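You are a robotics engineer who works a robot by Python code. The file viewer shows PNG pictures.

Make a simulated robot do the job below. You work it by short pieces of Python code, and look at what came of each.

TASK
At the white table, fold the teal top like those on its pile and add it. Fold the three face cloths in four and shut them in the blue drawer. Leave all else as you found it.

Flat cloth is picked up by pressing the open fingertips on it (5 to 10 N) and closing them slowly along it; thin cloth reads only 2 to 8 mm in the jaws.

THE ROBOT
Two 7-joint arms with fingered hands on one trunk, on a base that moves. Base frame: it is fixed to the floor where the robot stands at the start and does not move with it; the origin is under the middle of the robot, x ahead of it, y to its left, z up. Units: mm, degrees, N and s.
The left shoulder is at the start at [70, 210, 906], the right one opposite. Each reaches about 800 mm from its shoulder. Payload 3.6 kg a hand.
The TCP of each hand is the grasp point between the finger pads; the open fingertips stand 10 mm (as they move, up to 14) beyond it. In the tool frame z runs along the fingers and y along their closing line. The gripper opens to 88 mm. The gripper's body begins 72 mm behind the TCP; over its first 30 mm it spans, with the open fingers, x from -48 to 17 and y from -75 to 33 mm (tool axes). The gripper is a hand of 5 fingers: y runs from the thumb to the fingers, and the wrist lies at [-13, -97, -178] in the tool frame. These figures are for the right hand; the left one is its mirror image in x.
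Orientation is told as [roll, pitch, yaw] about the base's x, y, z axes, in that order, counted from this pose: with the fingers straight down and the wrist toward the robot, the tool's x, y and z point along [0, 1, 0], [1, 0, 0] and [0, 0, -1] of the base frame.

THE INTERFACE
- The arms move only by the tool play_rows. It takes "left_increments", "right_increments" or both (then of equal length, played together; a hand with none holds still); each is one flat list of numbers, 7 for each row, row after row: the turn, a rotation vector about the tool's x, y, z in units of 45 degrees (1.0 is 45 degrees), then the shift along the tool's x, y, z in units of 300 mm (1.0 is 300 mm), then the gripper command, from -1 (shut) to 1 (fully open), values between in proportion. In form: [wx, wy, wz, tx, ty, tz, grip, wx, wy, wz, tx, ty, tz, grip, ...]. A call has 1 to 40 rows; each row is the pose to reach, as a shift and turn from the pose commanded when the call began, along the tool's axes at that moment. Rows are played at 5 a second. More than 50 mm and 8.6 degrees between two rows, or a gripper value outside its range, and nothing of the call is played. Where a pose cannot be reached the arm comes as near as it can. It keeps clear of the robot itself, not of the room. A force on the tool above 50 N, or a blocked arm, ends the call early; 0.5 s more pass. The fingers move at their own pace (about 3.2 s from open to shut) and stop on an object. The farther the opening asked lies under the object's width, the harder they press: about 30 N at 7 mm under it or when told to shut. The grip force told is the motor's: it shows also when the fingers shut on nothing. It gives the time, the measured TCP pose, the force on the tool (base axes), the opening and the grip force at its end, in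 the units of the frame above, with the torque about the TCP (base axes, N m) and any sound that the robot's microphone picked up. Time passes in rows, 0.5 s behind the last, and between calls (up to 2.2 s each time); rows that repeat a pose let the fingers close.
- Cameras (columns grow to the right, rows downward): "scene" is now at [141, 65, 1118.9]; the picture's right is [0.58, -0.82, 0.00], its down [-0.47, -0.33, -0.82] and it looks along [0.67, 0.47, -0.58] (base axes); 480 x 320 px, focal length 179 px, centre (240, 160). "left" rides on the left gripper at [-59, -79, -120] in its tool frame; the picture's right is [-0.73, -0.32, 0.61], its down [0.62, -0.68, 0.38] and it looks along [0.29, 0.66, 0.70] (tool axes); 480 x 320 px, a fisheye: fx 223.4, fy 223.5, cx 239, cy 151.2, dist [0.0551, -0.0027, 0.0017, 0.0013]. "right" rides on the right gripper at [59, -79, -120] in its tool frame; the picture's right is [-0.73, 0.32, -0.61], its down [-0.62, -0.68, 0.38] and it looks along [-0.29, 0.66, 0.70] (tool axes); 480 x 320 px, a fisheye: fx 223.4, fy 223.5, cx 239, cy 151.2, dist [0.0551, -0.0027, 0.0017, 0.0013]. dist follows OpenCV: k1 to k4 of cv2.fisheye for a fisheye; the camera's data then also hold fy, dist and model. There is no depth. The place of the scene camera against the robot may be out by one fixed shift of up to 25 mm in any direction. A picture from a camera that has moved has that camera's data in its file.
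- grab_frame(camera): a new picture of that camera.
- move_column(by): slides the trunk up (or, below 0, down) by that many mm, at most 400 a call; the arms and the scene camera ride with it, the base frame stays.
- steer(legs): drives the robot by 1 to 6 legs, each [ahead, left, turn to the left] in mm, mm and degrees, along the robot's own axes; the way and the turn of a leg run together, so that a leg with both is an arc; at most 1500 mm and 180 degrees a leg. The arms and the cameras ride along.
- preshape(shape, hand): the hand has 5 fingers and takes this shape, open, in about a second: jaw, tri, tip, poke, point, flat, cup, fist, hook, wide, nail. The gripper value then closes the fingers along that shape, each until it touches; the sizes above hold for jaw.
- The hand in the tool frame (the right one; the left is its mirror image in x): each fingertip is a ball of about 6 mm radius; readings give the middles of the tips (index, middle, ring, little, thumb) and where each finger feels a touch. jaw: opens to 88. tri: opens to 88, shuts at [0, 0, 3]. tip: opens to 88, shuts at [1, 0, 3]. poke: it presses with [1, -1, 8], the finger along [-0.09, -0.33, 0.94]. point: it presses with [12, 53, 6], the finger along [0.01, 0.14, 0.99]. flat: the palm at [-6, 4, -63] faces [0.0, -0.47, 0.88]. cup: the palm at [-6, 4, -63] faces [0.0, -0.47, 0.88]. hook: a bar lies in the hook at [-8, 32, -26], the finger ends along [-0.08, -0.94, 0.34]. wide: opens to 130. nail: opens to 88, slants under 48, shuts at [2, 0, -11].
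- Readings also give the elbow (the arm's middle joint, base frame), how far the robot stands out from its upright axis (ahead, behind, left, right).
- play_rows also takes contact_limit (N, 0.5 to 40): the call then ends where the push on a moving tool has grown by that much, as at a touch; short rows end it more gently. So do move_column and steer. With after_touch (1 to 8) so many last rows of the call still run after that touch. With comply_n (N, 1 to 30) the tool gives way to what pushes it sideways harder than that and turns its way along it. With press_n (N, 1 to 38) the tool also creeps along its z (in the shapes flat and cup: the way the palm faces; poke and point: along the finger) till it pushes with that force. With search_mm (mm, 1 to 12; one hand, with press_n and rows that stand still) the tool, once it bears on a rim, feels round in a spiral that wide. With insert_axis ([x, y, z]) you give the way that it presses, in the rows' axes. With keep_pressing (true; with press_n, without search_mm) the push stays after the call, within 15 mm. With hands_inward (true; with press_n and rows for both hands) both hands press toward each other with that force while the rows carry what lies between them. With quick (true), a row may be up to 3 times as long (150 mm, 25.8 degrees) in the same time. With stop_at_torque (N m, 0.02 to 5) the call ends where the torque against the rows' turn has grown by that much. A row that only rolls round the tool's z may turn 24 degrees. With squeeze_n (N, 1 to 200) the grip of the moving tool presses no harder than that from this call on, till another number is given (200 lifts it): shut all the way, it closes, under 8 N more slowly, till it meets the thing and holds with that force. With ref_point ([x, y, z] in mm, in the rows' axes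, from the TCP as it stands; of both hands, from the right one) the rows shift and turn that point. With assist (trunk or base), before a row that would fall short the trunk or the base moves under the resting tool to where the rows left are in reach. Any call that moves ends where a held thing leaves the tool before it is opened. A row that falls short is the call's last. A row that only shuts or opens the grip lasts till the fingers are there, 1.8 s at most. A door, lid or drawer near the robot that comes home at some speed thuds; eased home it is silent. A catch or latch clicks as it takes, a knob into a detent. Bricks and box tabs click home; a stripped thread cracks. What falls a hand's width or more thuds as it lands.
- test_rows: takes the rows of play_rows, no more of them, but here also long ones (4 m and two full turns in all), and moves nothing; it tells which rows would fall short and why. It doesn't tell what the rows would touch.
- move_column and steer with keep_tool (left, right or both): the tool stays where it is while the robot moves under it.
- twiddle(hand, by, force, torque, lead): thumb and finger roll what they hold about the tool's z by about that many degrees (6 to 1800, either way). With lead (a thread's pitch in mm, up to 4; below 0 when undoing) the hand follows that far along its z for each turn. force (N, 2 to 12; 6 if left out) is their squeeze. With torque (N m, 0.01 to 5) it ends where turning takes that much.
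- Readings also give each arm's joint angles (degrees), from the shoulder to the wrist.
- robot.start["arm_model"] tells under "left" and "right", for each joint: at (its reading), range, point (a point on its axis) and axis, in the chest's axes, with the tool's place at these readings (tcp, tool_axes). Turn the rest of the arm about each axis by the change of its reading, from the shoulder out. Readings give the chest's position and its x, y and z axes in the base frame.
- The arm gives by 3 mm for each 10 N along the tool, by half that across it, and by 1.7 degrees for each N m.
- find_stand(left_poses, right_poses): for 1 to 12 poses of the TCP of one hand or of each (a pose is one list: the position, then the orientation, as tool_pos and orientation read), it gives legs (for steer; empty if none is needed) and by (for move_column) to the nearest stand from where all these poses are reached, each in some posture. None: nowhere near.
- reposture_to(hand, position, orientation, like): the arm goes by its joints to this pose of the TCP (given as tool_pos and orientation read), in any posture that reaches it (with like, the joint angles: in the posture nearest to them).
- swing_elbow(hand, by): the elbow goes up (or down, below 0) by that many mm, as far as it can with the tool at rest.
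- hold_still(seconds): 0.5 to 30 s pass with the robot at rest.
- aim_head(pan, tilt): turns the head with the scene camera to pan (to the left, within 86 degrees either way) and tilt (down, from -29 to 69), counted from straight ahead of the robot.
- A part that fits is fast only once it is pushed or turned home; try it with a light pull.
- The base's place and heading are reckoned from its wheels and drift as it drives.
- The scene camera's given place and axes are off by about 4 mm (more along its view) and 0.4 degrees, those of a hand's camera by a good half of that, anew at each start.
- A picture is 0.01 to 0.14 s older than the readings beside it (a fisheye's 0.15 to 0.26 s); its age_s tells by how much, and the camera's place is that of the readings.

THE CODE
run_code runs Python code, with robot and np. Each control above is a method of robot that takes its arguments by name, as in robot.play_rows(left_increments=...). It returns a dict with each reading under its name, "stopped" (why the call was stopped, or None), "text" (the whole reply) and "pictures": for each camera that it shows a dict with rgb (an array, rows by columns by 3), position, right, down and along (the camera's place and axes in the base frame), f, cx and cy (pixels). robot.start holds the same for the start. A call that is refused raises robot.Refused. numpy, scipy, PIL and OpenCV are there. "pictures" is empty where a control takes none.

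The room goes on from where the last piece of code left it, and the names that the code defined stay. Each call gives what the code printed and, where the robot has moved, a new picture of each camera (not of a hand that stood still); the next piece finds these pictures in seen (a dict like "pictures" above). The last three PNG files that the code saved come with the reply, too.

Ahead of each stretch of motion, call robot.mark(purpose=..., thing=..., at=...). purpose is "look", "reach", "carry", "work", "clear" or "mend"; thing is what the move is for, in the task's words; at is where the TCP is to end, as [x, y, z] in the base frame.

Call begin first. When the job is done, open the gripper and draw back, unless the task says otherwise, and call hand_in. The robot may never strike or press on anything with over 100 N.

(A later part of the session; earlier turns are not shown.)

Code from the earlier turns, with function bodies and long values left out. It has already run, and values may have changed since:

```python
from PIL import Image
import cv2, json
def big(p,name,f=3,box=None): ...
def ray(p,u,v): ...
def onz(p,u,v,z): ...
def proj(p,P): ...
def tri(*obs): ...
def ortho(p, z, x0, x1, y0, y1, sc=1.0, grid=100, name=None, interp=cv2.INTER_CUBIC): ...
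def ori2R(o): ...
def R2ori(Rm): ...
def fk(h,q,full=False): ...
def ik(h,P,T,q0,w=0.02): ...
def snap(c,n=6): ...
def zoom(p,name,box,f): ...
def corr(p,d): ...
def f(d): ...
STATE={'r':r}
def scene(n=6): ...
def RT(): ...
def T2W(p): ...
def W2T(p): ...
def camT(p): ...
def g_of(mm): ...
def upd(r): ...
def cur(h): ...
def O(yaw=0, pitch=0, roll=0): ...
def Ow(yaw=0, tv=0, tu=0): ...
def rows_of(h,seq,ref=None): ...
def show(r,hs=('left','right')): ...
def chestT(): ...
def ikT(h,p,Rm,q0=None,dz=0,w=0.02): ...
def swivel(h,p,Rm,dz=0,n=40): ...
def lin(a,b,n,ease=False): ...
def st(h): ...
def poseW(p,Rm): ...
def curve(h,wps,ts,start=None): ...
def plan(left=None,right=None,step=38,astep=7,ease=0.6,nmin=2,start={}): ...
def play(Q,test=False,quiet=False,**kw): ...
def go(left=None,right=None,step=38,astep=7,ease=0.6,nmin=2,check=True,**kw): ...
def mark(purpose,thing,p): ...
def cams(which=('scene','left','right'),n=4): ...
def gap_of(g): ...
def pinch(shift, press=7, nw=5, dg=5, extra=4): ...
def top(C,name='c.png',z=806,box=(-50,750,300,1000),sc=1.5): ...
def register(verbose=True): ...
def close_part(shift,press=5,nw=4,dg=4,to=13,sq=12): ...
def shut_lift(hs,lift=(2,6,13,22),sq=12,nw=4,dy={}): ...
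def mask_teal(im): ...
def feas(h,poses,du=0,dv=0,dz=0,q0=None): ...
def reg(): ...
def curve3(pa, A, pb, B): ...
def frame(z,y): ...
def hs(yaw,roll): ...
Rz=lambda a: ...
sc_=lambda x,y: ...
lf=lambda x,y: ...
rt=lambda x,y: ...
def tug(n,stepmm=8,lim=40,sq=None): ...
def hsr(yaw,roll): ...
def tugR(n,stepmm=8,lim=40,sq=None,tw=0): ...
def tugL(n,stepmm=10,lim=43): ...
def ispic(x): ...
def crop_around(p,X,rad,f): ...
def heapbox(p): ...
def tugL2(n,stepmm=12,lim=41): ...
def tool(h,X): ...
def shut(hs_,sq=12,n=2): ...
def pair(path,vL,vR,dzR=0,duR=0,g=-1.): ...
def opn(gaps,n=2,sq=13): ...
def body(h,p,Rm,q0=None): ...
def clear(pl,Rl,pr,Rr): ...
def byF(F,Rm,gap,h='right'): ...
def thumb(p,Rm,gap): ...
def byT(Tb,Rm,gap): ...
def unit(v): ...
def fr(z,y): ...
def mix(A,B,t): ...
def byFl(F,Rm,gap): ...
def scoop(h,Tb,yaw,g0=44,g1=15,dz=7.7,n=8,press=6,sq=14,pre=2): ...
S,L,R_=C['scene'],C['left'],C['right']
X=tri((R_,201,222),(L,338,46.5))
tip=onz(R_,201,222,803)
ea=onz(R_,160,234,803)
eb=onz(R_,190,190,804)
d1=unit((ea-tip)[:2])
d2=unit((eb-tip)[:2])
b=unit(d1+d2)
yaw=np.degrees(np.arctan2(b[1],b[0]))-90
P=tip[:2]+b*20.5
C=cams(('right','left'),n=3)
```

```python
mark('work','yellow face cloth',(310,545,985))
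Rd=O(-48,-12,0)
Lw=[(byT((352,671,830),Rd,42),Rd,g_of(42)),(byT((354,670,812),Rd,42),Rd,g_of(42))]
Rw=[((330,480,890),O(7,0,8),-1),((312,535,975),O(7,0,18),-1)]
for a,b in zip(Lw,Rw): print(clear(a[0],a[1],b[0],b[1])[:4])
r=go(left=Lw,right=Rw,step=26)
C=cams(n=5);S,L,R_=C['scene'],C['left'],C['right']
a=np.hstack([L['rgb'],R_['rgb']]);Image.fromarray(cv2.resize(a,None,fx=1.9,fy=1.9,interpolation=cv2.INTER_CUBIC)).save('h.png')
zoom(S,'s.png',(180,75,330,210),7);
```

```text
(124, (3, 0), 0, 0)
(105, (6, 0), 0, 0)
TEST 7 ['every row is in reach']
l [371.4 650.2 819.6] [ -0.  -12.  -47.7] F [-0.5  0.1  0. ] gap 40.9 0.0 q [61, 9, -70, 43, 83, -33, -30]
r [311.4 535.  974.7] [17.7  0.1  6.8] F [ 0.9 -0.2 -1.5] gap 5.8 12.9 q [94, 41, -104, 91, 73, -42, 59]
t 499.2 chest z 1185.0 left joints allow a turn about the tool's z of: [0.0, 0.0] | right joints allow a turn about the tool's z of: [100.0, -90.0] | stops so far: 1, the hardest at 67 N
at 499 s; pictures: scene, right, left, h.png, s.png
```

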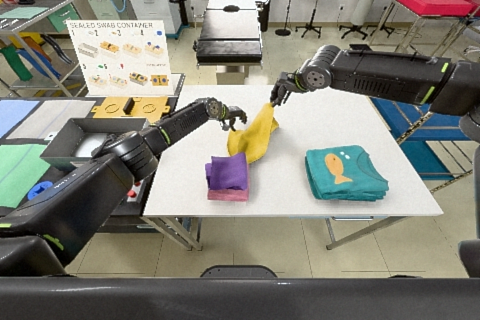

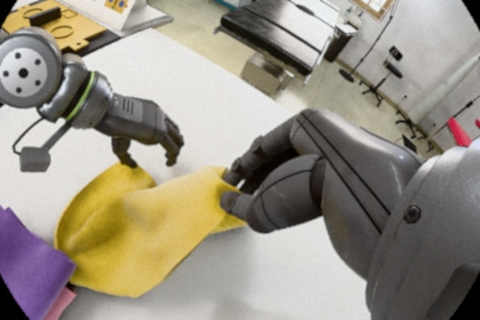

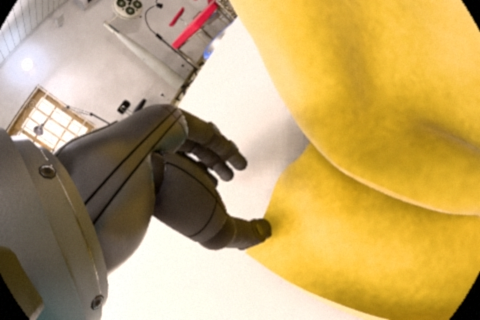

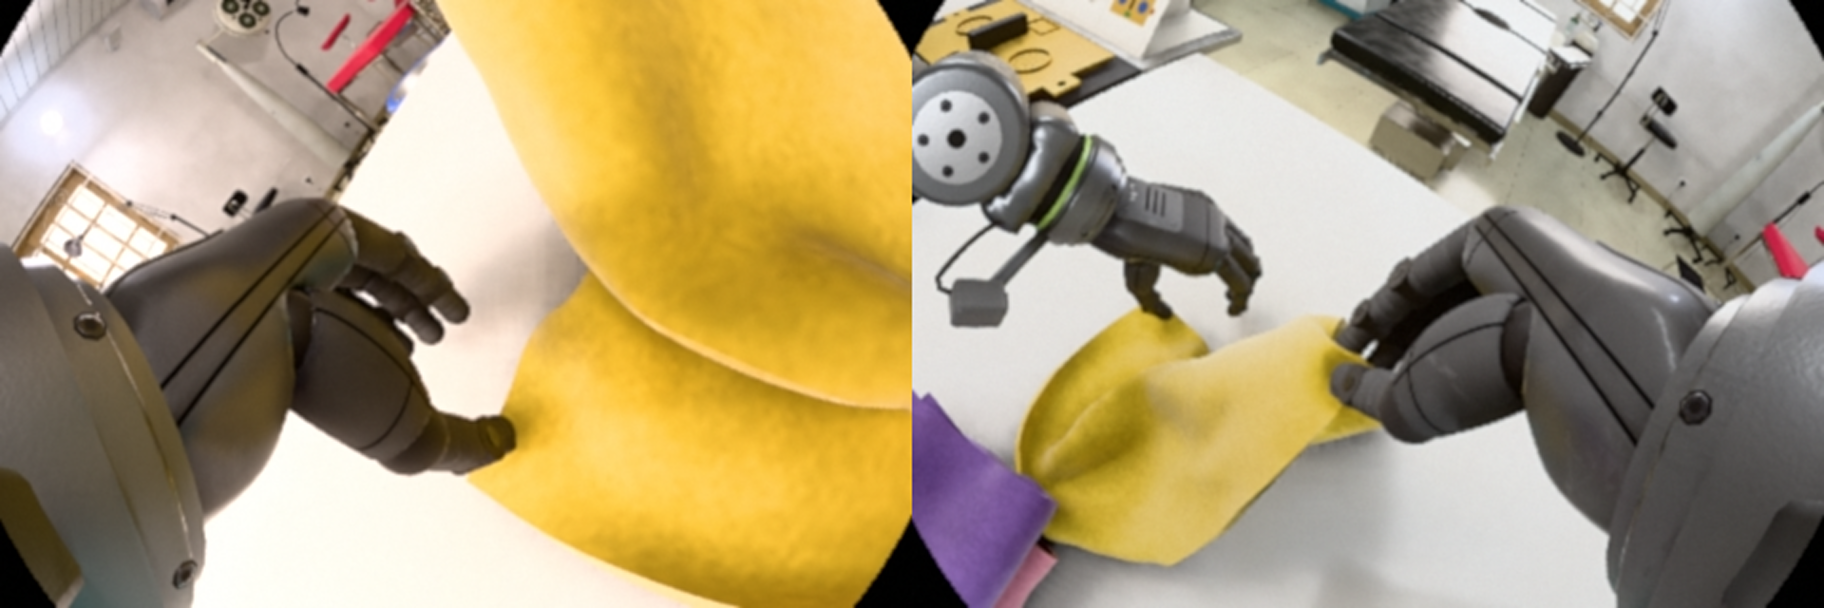

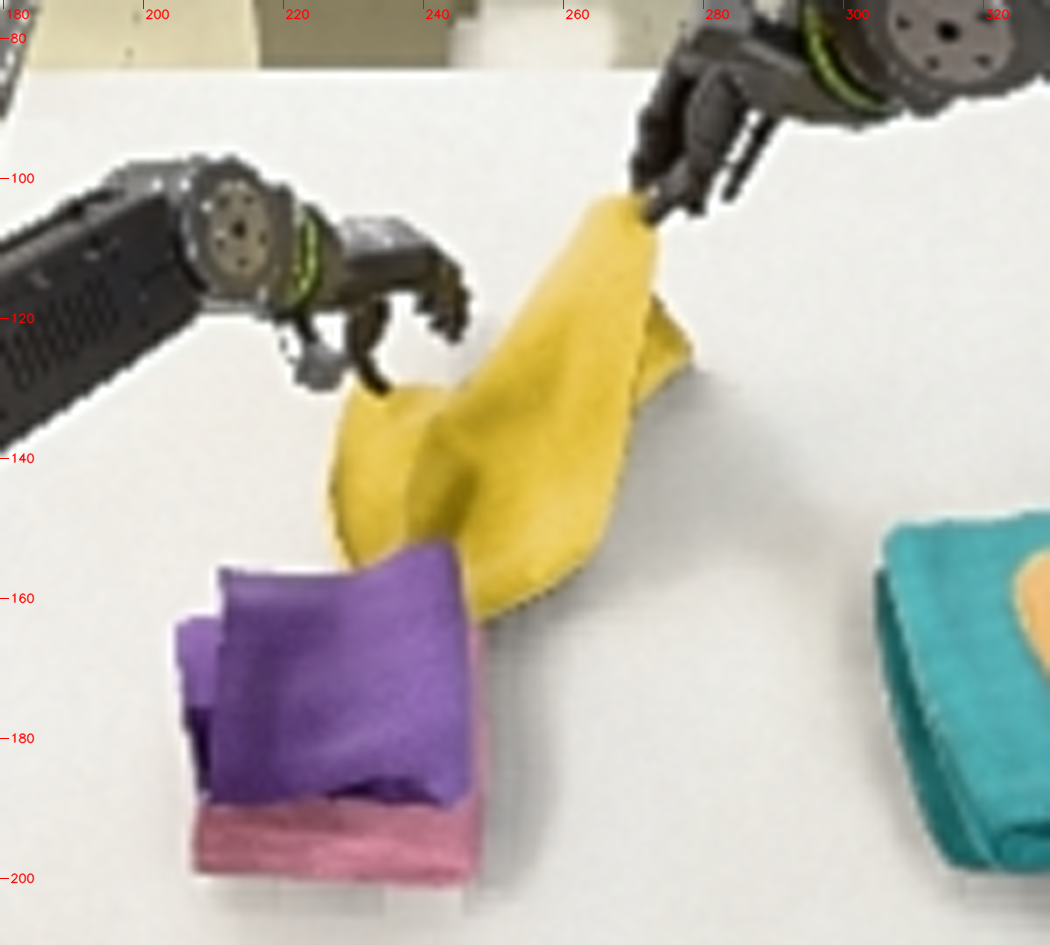

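```python
mark('work','yellow face cloth',(205,822,818))
rows=[(byT((354,670,812),Rd,42),Rd,g_of(42))]*3
N=13
for i in range(1,N+1):
    t=i/N;t=.4*t+.6*t*t*(3-2*t);an=np.radians(3.5+t*86);rad=164+t*12
    Rm=O(-48+t*18,-12,0);rows.append((byT((190+rad*np.cos(an),660+rad*np.sin(an),812),Rm,42),Rm,g_of(42)))
print(play({'left':rows},test=True))
r=play({'left':rows},press_n=4)
C=cams(n=5);S,L,R_=C['scene'],C['left'],C['right']
a=np.hstack([L['rgb'],R_['rgb']]);Image.fromarray(cv2.resize(a,None,fx=1.9,fy=1.9,interpolation=cv2.INTER_CUBIC)).save('h.png')
zoom(S,'s.png',(160,75,310,210),7);
```

```text
TEST 16 ['every row is in reach']
True
l [218.7 821.7 816.8] [  0.2 -11.6 -30.4] F [ 5.5  1.9 21.3] gap 50.0 0.0 q [36, 52, -60, 104, 37, -37, 26]
t 503.0 chest z 1185.1 left joints allow a turn about the tool's z of: [20.0, -60.0] | stops so far: 1, the hardest at 67 N
at 504 s; pictures: scene, left, h.png, s.png
```

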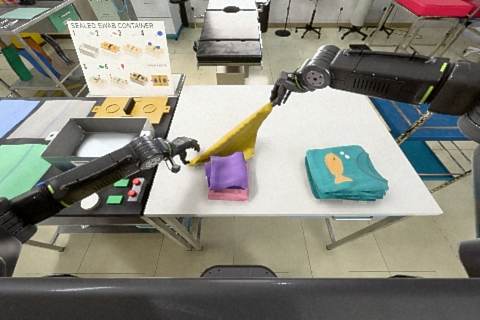

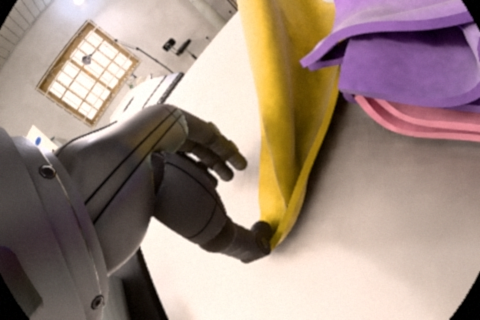

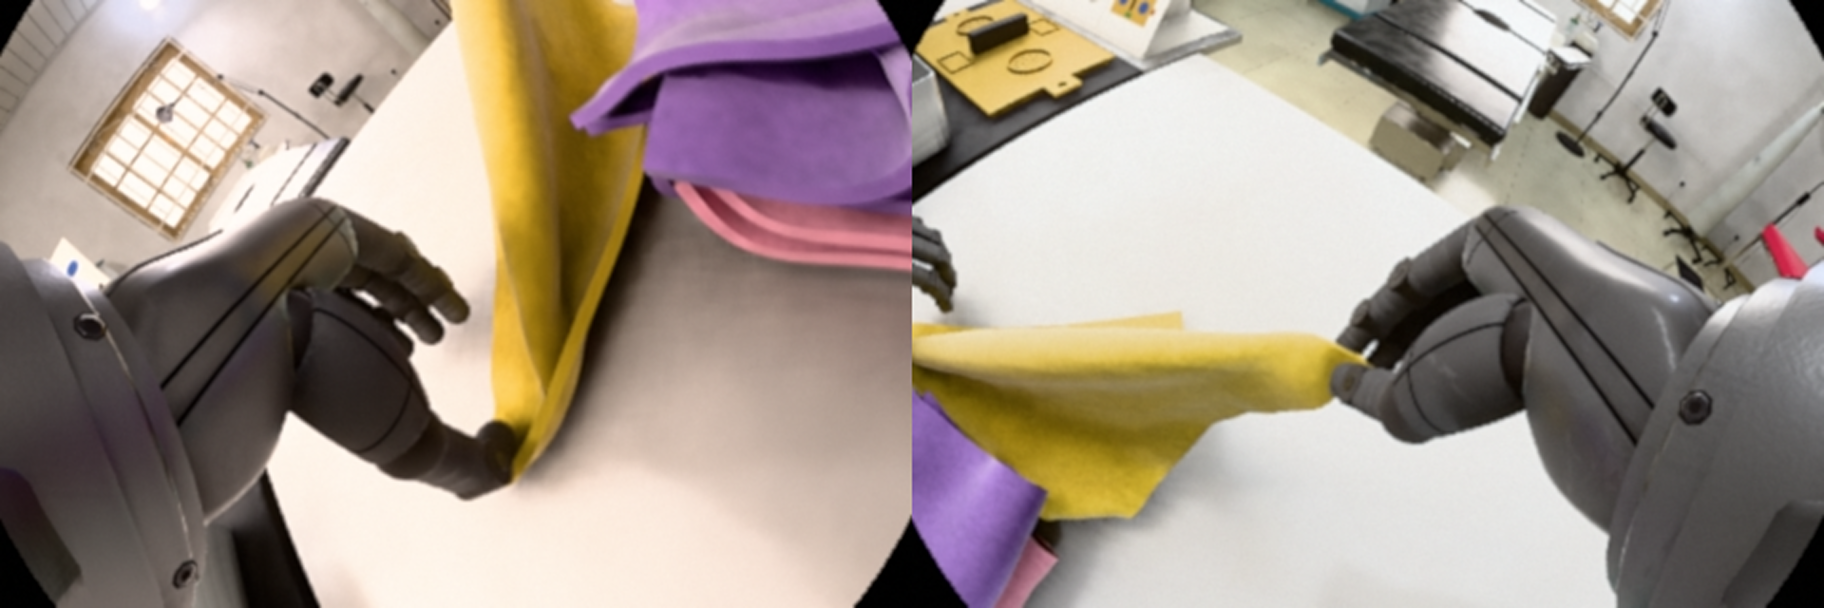

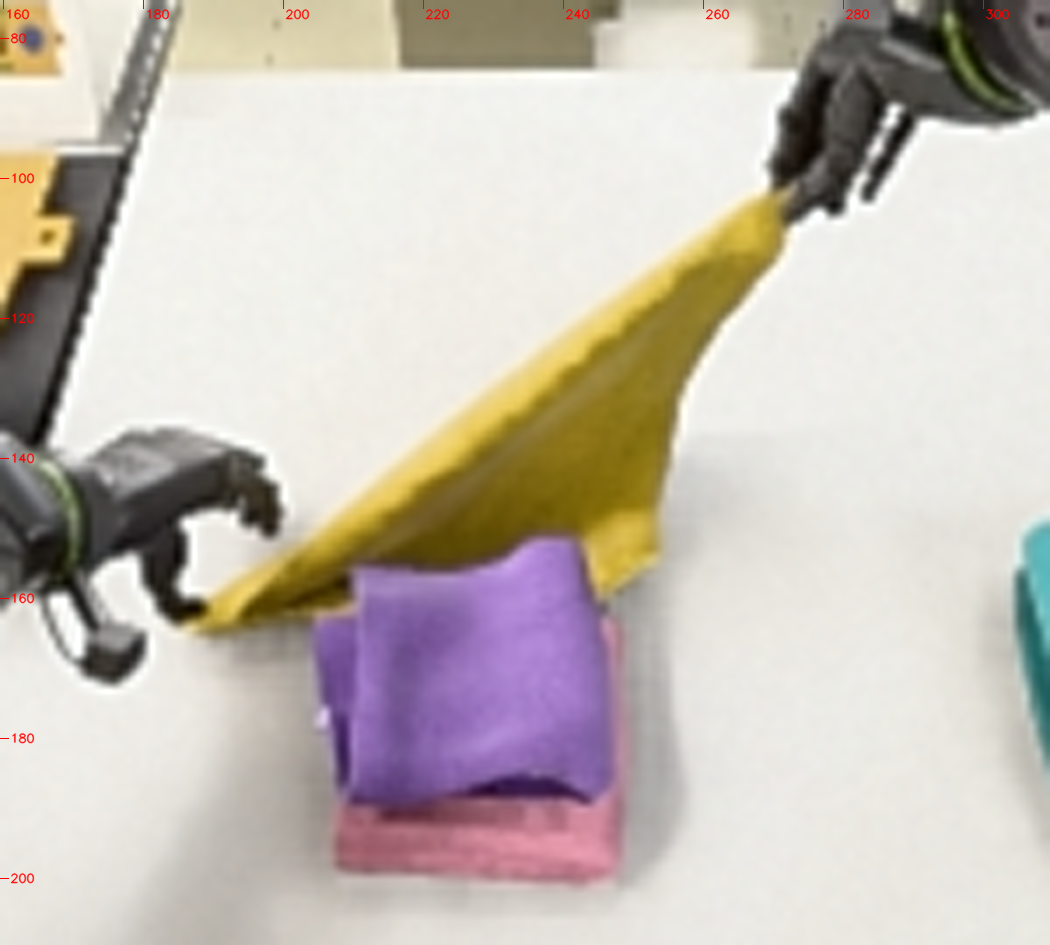

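```python
show(STATE['r']);print('C2',onz(R_,142,165,803))
p,Rl=cur('left')
r=go(left=[(p+[0,0,2.5],Rl,g_of(42)),(p+[0,0,2.5],Rl,g_of(42)),(p+[0,0,2.5],Rl,g_of(42))],
     right=[((285,545,962),O(7,0,20),-1),((235,540,925),O(7,0,20),-1),((205,530,880),O(7,0,18),-1)],step=24)
C=cams(n=6);S,L,R_=C['scene'],C['left'],C['right']
a=np.hstack([L['rgb'],R_['rgb']]);Image.fromarray(cv2.resize(a,None,fx=1.9,fy=1.9,interpolation=cv2.INTER_CUBIC)).save('h.png')
top(C,'c.png',z=803,box=(0,480,430,900),sc=2.1)
```

```text
l [218.7 821.7 816.8] [  0.2 -11.6 -30.4] F [ 5.5  1.9 21.3] gap 50.0 0.0 q [36, 52, -60, 104, 37, -37, 26]
r [311.  535.4 975.3] [17.7  0.1  6.8] F [ 0.2  0.4 -2.1] gap 5.8 12.9 q [94, 41, -104, 91, 73, -42, 59]
t 503.0 chest z 1185.1 left joints allow a turn about the tool's z of: [20.0, -60.0] | stops so far: 1, the hardest at 67 N
C2 [366.8 659.7 803. ]
TEST 7 ['every row is in reach']
l [215.5 821.8 817.3] [ -0.1 -11.5 -30.2] F [-3.6  1.2 20. ] gap 40.7 0.1 q [35, 52, -60, 104, 37, -37, 26]
r [206.2 529.4 879.4] [18.1  0.   7.2] F [ 1.1  0.3 -1.7] gap 5.8 12.6 q [81, 51, -106, 112, 42, -41, 83]
t 506.7 chest z 1187.4 left joints allow a turn about the tool's z of: [20.0, -60.0] | right joints allow a turn about the tool's z of: [140.0, -40.0] | stops so far: 1, the hardest at 67 N
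at 507 s; pictures: scene, right, left, h.png, c.png
```

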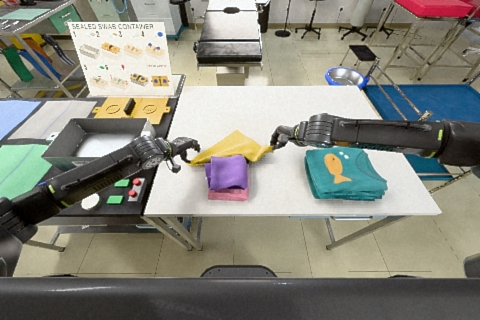

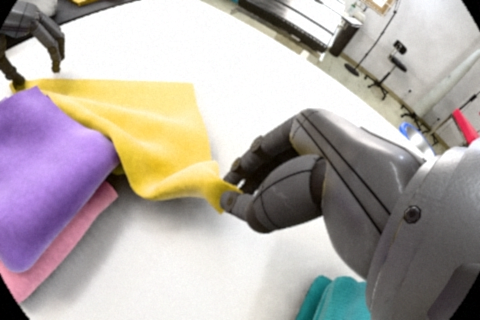

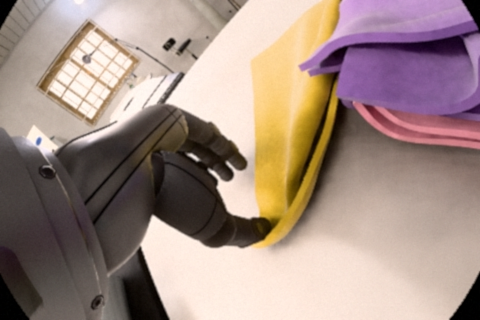

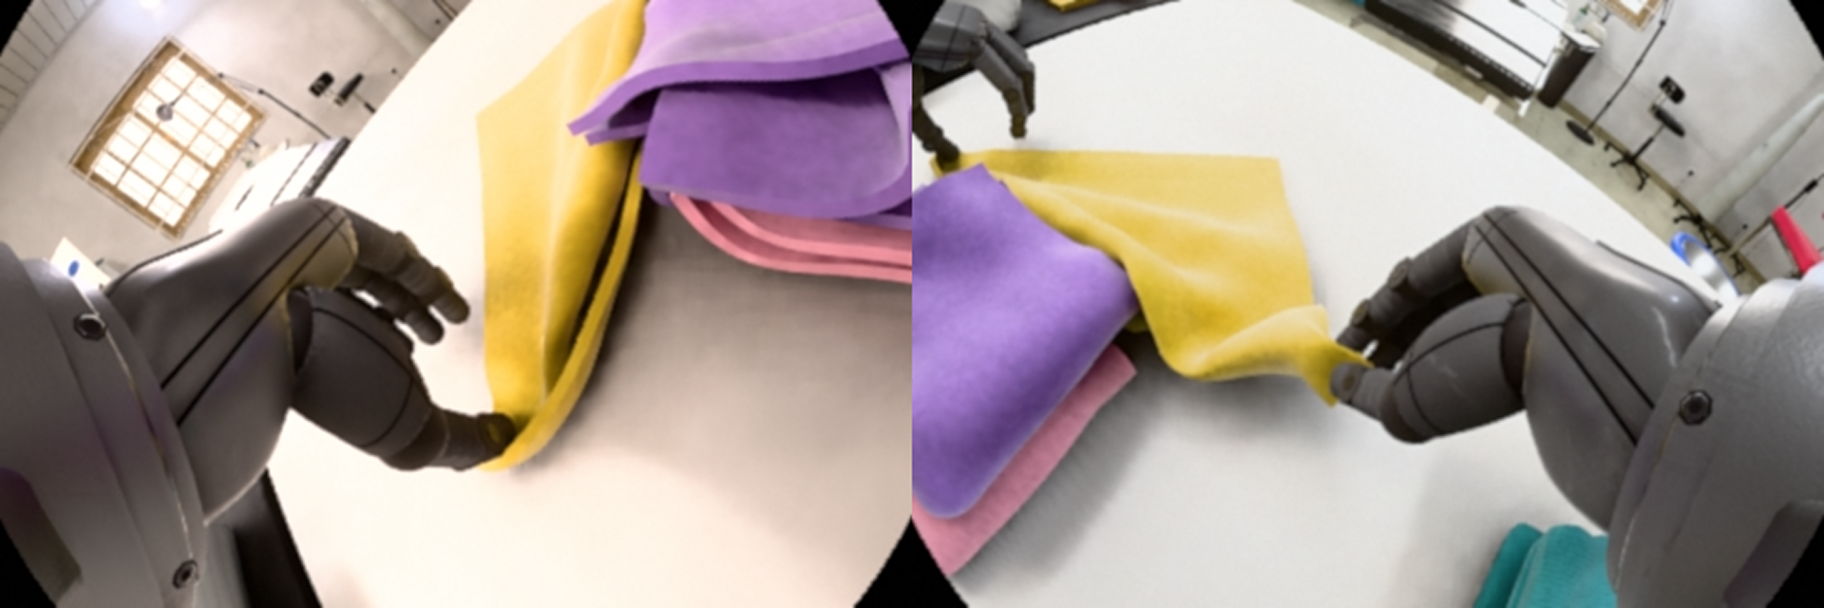

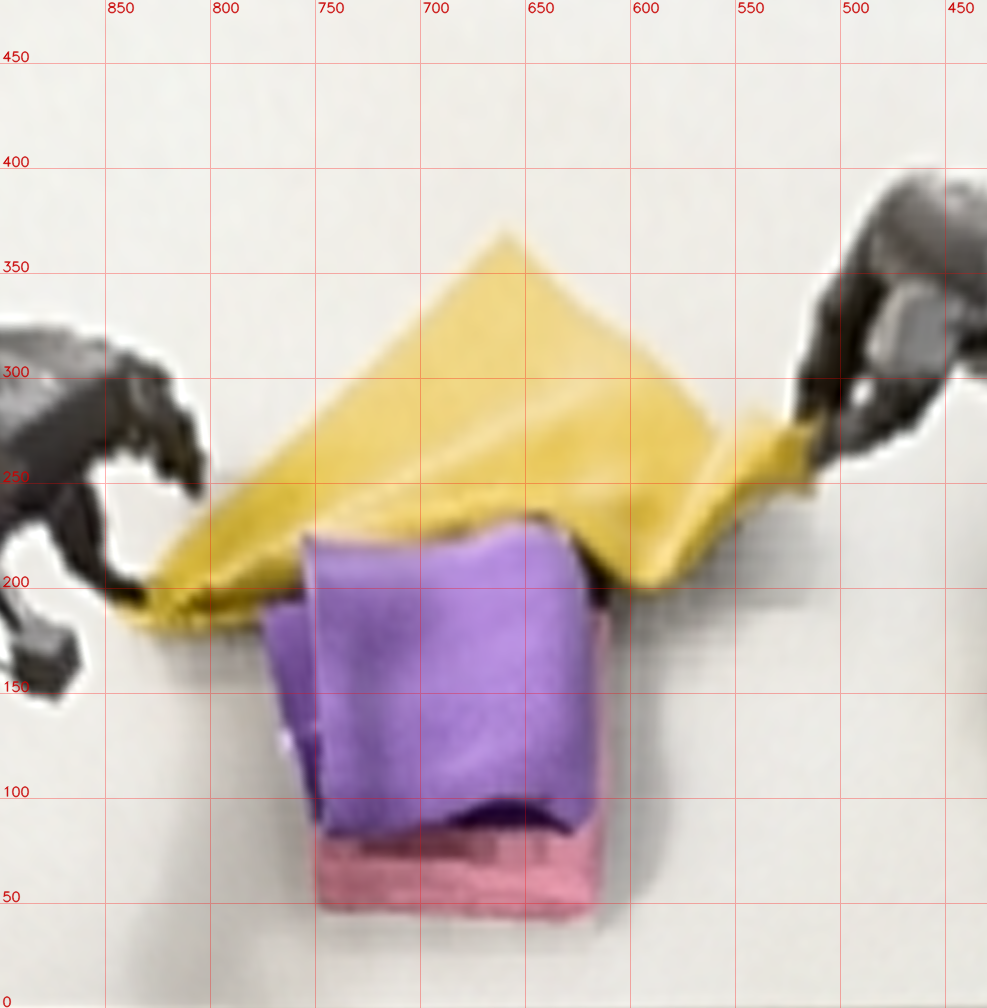

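```python
tip=onz(R_,193,83,803);ea=onz(R_,130,81,803);eb=onz(R_,200,125,803)
d1=unit((ea-tip)[:2]);d2=unit((eb-tip)[:2]);b=unit(d1+d2);print(tip,np.degrees(np.arctan2(b[1],b[0])),tri((R_,193,83),(L,251,62)))
P=tip[:2]+b*21
for Rm in (O(-85,0,0),O(-78,0,6),O(-80,0,10),O(-85,0,10),O(-85,0,14)):
    print(R2ori(Rm),feas('left',[((300,740,880),O(-60,0,0)),((P[0],P[1],850),Rm),((P[0],P[1],809),Rm)]),feas('left',[((P[0],P[1],809),Rm)],dz=-50),clear((P[0],P[1],809),Rm,*cur('right'))[:2])
```

```text
[371.4 658.1 803. ] 178.8058824364856 (array([371.1, 658. , 802.6]), [0.5, 0.5])
[  0.   0. -85.] [(0, 0, 70, 18), (13, 4, 11, 9), (20, 5, 11, 9)] [(12, 3, 11, 9)] (125, (3, 0))
[  6.   0. -78.] [(0, 0, 70, 18), (0, 0, 22, 20), (5, 1, 11, 9)] [(0, 0, 26, 17)] (122, (3, 0))
[ 10.   0. -80.] [(0, 0, 70, 18), (0, 0, 33, 22), (1, 0, 11, 9)] [(0, 0, 35, 19)] (118, (3, 0))
[ 10.   0. -85.] [(0, 0, 70, 18), (0, 0, 24, 19), (5, 1, 11, 9)] [(0, 0, 27, 16)] (117, (3, 0))
[ 14.   0. -85.] [(0, 0, 70, 18), (0, 0, 36, 22), (0, 0, 20, 18)] [(0, 0, 38, 19)] (114, (3, 0))
at 507 s; pictures: none, as the robot has not moved
```

```python
mark('reach','yellow face cloth',(350,658,810))
r=go(left=[((220,822,840),O(-32,-11,0),g_of(44)),((255,775,880),O(-50,-5,0),g_of(44))],step=26,quiet=True)
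r=upd(robot.steer(legs=[[38,0,0]]));reg()
r=go(left=[((330,700,875),O(-72,0,2),g_of(44)),((349,662,846),O(-85,0,3),g_of(44))],step=30)
C=cams(n=5);S,L,R_=C['scene'],C['left'],C['right']
zoom(L,'b.png',(190,80,450,300),4);top(C,'c.png',z=803,box=(0,480,430,900),sc=2.1)
```

```text
TEST 4 ['every row is in reach']
{'front': (37, np.float64(2.7)), 'back': (35, np.float64(6.6)), 'left': (26, np.float64(4.1)), 'right': (27, np.float64(2.7))}
shift [ 2.7 -0.3] 0.27
chest [-267.5  651.3 1187.3]
TEST 6 ['every row is in reach']
l [349.  660.8 846.3] [  2.8  -0.1 -85.1] F [0.8 0.8 0. ] gap 44.5 0.1 q [65, 10, -67, 45, 91, -62, -64]
t 512.5 chest z 1187.3 left joints allow a turn about the tool's z of: [10.0, -150.0] | stops so far: 1, the hardest at 67 N
at 513 s; pictures: scene, right, left, b.png, c.png
```

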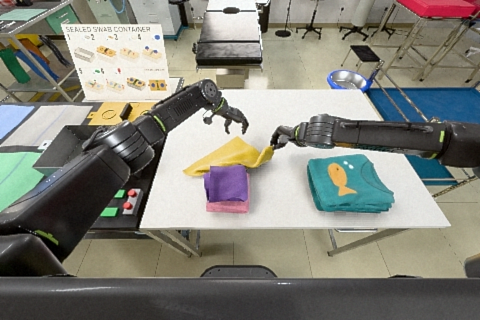

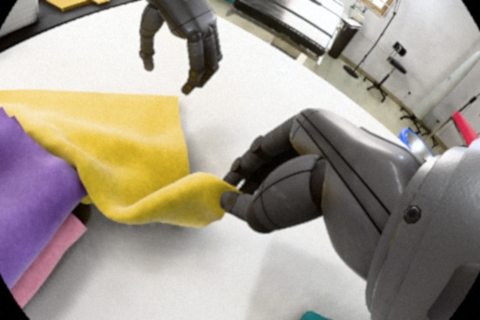

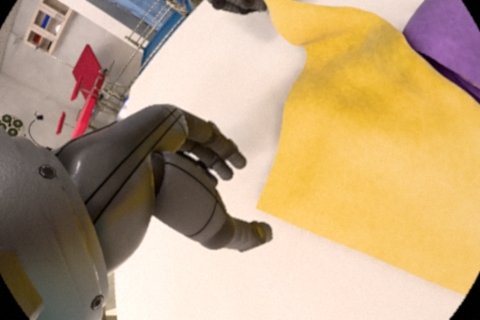

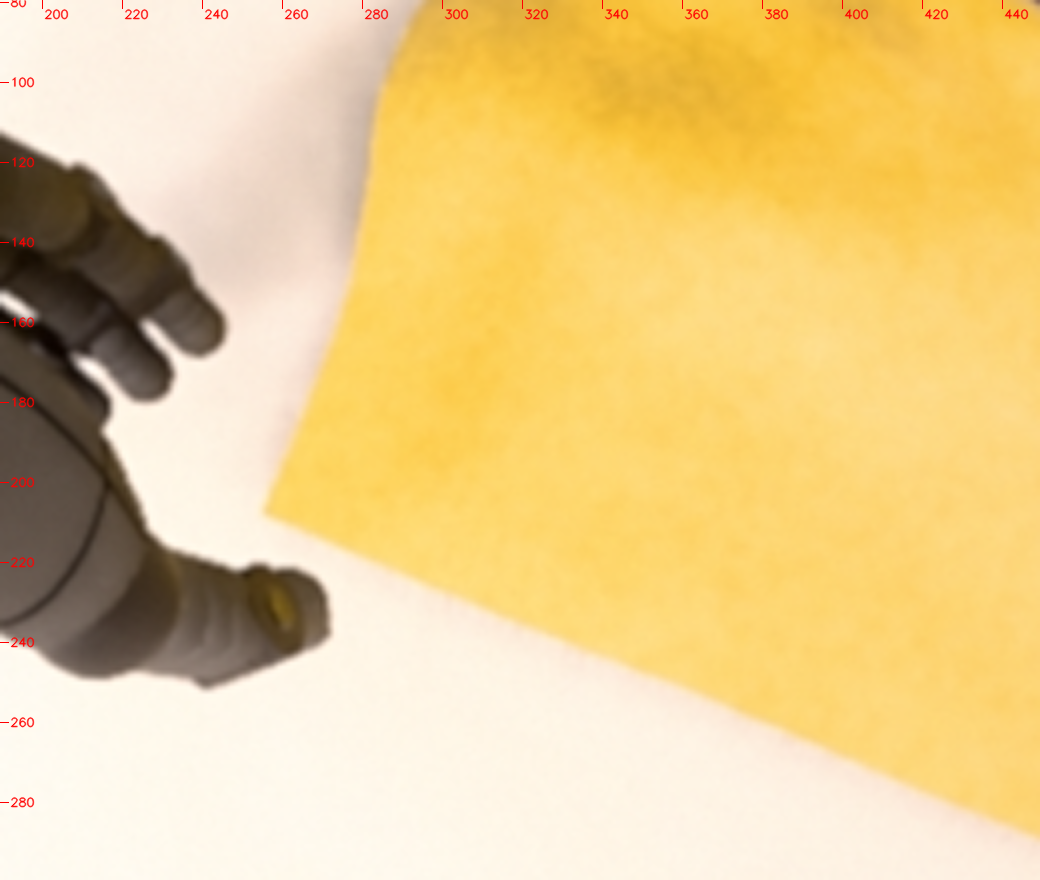

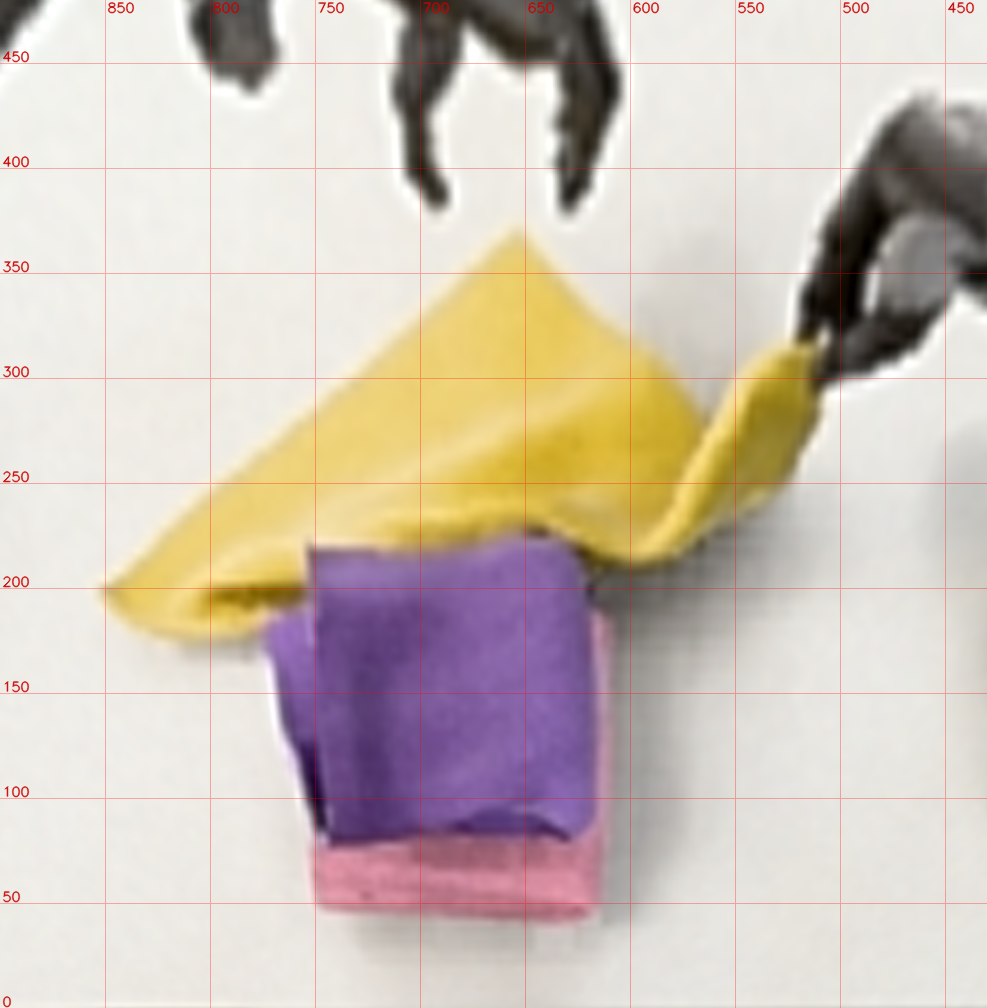

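```python
tip=onz(L,255,207,803);ea=onz(L,320,237,803);eb=onz(L,274,161,803)
d1=unit((ea-tip)[:2]);d2=unit((eb-tip)[:2]);b=unit(d1+d2);yaw=(np.degrees(np.arctan2(b[1],b[0]))+90+180)%360-180
P=tip[:2]+b*21.5;print(tip,yaw,P,np.degrees(np.arccos(d1@d2)))
Rm=O(max(yaw,-88),0,3)
r=go(left=[((P[0],P[1],826),Rm,g_of(44)),((P[0],P[1],812),Rm,g_of(44))],step=14)
r=close_part({'left':0},press=5,nw=3,dg=5,to=13,sq=13)
C=cams(('left',),n=3);zoom(C['left'],'a.png',(170,100,390,300),4);
```

```text
[370.1 651.3 803. ] -94.87084304076745 [348.6 653.1] 89.11033988324895
TEST 3 ['every row is in reach']
l [349.1 654.4 812.4] [  3.1   0.  -87.6] F [ 1.3  0.1 -0.1] gap 43.0 0.1 q [64, 4, -66, 33, 92, -62, -74]
t 514.6 chest z 1187.3 left joints allow a turn about the tool's z of: [0.0, -150.0] | stops so far: 1, the hardest at 67 N
l [349.4 653.4 809.9] [  3.1  -0.2 -87.5] F [ 0.9 -0.8  5.7] gap 10.4 1.2 q [64, 3, -65, 31, 92, -62, -76]
t 518.7 chest z 1187.3 left_mean force: [0.67, -0.57, 4.53] | left_touch: [[-8.5, 11.1, 9.0], -, -, -, [-2.3, -10.0, 9.8]] | right_mean force: [0.98, 0.03, -1.61] | left joints allow a turn about the tool's z of: [0.0, -150.0] | stops so far: 1, the hardest at 67 N
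[[-5.0, 10.8, 2.8], [9.4, 11.2, 3.0], [23.1, 6.2, -0.2], [36.3, 9.0, -10.3], [-0.8, -7.6, 2.6]]
at 519 s; pictures: scene, left, a.png
```

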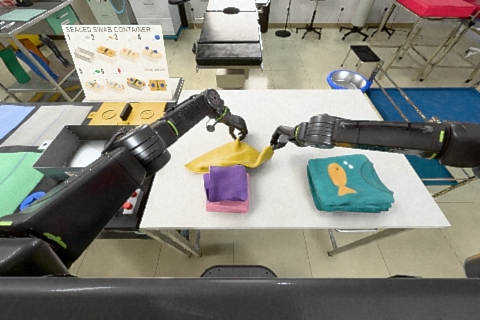

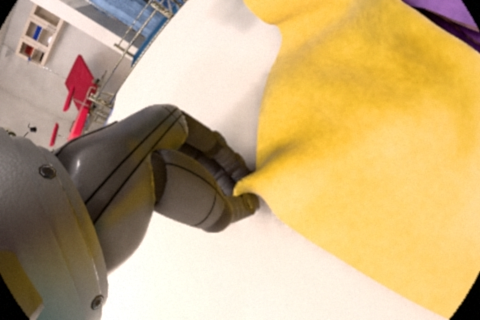

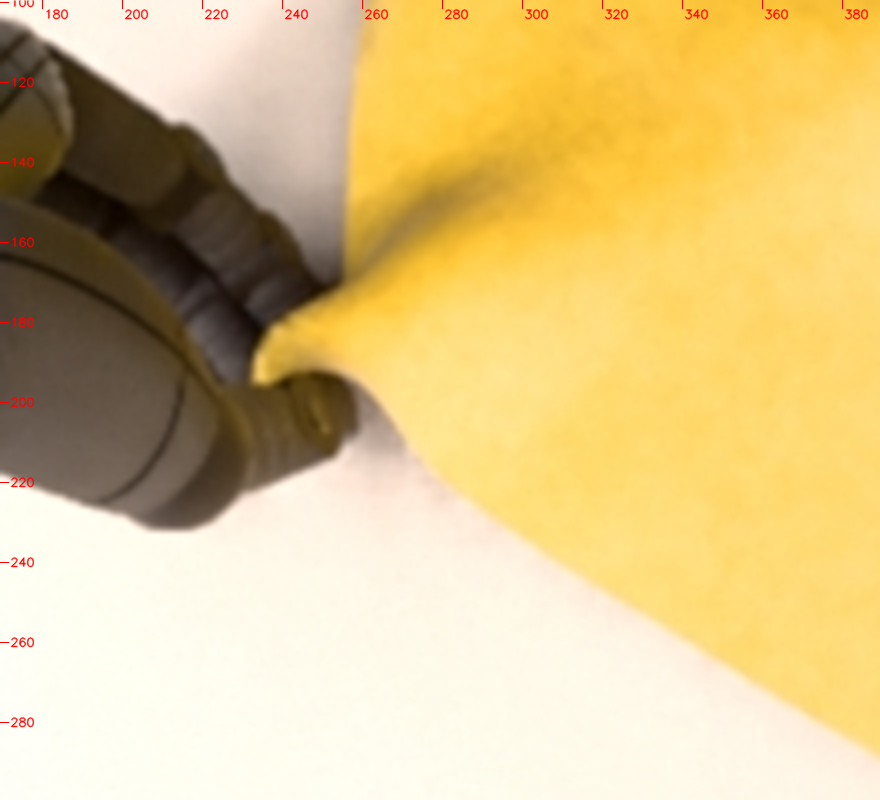

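```python
r=shut_lift(['left'],lift=(2,8,18,30),sq=13,nw=3)
C=cams(('left','right'),n=3);zoom(C['left'],'a.png',(170,100,390,300),4);zoom(C['right'],'b.png',(110,20,250,160),6);
```

```text
l [346.7 655.1 837.4] [  3.1   0.1 -88. ] F [ 1.   0.3 -0.5] gap 5.6 12.8 q [64, 8, -65, 41, 91, -64, -69]
t 520.9 chest z 1187.3 left joints allow a turn about the tool's z of: [10.0, -150.0] | stops so far: 1, the hardest at 67 N
[[-4.6, 9.3, 3.0], [10.0, 7.0, 2.4], [22.5, 3.5, -0.6], [36.2, 5.9, -10.7], [-1.4, -4.0, 1.3]]
at 521 s; pictures: scene, left, a.png, b.png
```

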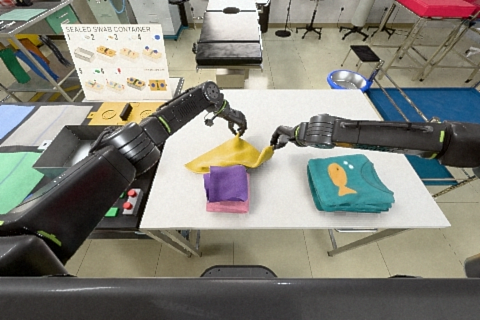

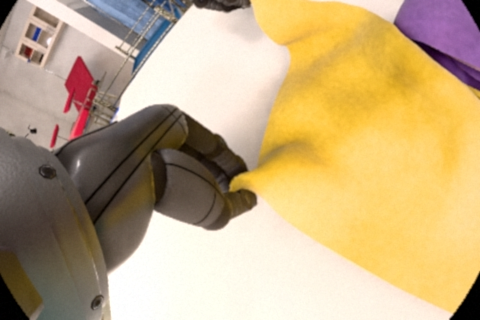

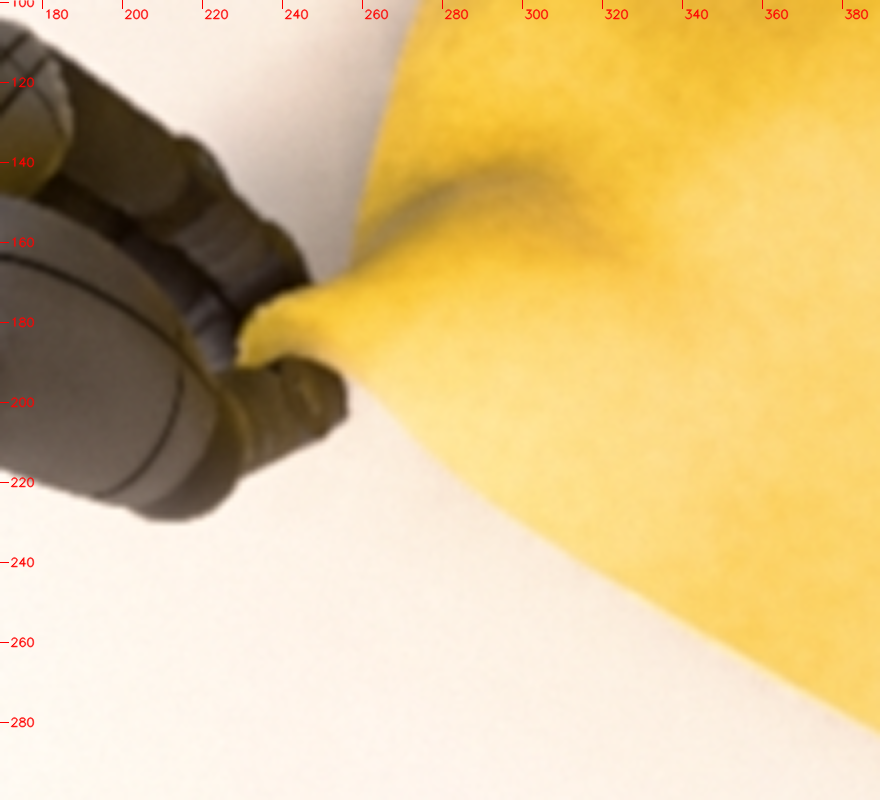

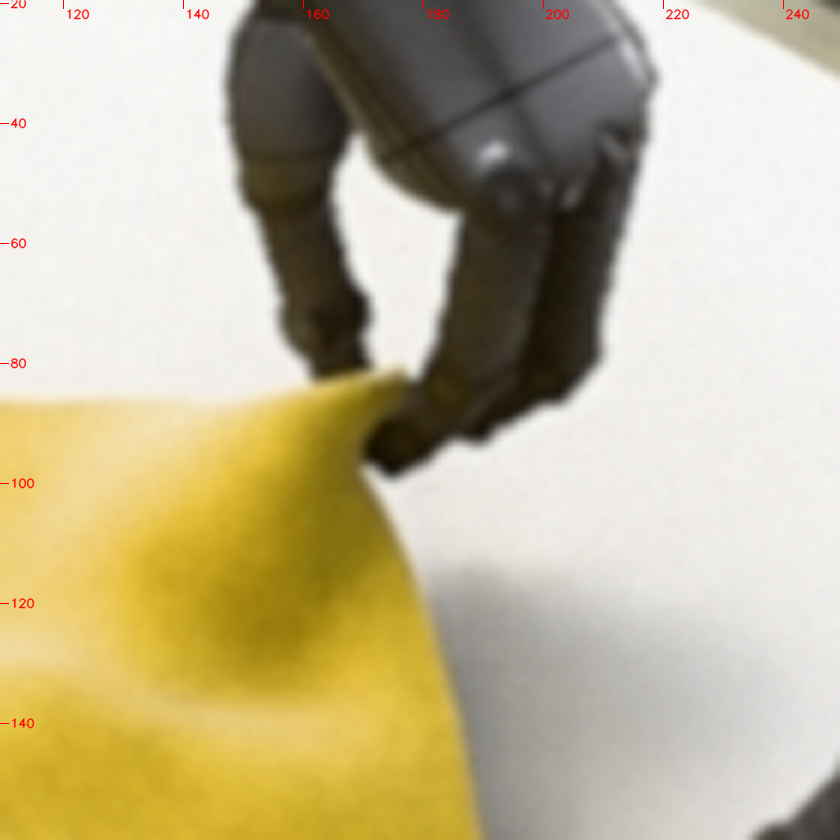

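```python
Lw=[((325,718,915),O(-62,0,-6),-1),((282,790,1003),O(-32,0,-20),-1),((245,835,1058),O(-6,0,-33),-1)]
Rw=[((250,560,960),O(7,0,24),-1),((247,598,1028),O(6,0,30),-1),((243,620,1064),O(5,0,33),-1)]
for a,b in zip(Lw,Rw): print(round(np.linalg.norm(np.array(a[0])-b[0])),clear(a[0],a[1],b[0],b[1])[:4])
mark('work','yellow face cloth',(195,835,1058))
r=go(left=Lw,right=Rw,step=26)
r=upd(robot.steer(legs=[[-48,0,0]]));reg();show(r)
C=cams(n=6);S,L,R_=C['scene'],C['left'],C['right']
zoom(S,'s.png',(140,60,310,215),6)
a=np.hstack([L['rgb'],R_['rgb']]);Image.fromarray(cv2.resize(a,None,fx=1.9,fy=1.9,interpolation=cv2.INTER_CUBIC)).save('h.png')
```

```text
181 (118, (3, 0), 0, 0)
197 (156, (0, 0), 0, 0)
215 (186, (0, 0), 0, 0)
TEST 15 ['every row is in reach']
l [ 244.4  834.4 1057.6] [-32.9  -0.1  -6.1] F [-1.6 -1.6  1.8] gap 5.4 12.7 q [62, 66, -53, 116, 81, -56, 51]
r [ 241.4  620.7 1064.4] [32.7  0.   4.9] F [ 1.1 -0.2 -2.1] gap 5.8 13.2 q [97, 46, -94, 118, 64, -49, 89]
t 525.2 chest z 1186.8 left joints allow a turn about the tool's z of: [90.0, -110.0] | right joints allow a turn about the tool's z of: [120.0, -30.0] | stops so far: 1, the hardest at 67 N
{'front': (36, np.float64(3.1)), 'back': (14, np.float64(4.4)), 'left': (23, np.float64(4.1)), 'right': (38, np.float64(1.9))}
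shift [-5.3  1.1] -0.36
chest [-313.1  649.  1186.7]
l [ 198.3  834.6 1056.8] [-32.9   0.   -5.7] F [-2.3 -1.4  0.8] gap 5.4 12.7 q [62, 66, -53, 116, 81, -56, 51]
r [ 196.6  621.1 1063.6] [32.7  0.1  5.3] F [ 1.1 -0.2 -1.8] gap 5.8 13.2 q [97, 46, -94, 118, 65, -49, 89]
t 527.0 chest z 1186.7 stops so far: 1, the hardest at 67 N
at 528 s; pictures: scene, right, left, s.png, h.png
```

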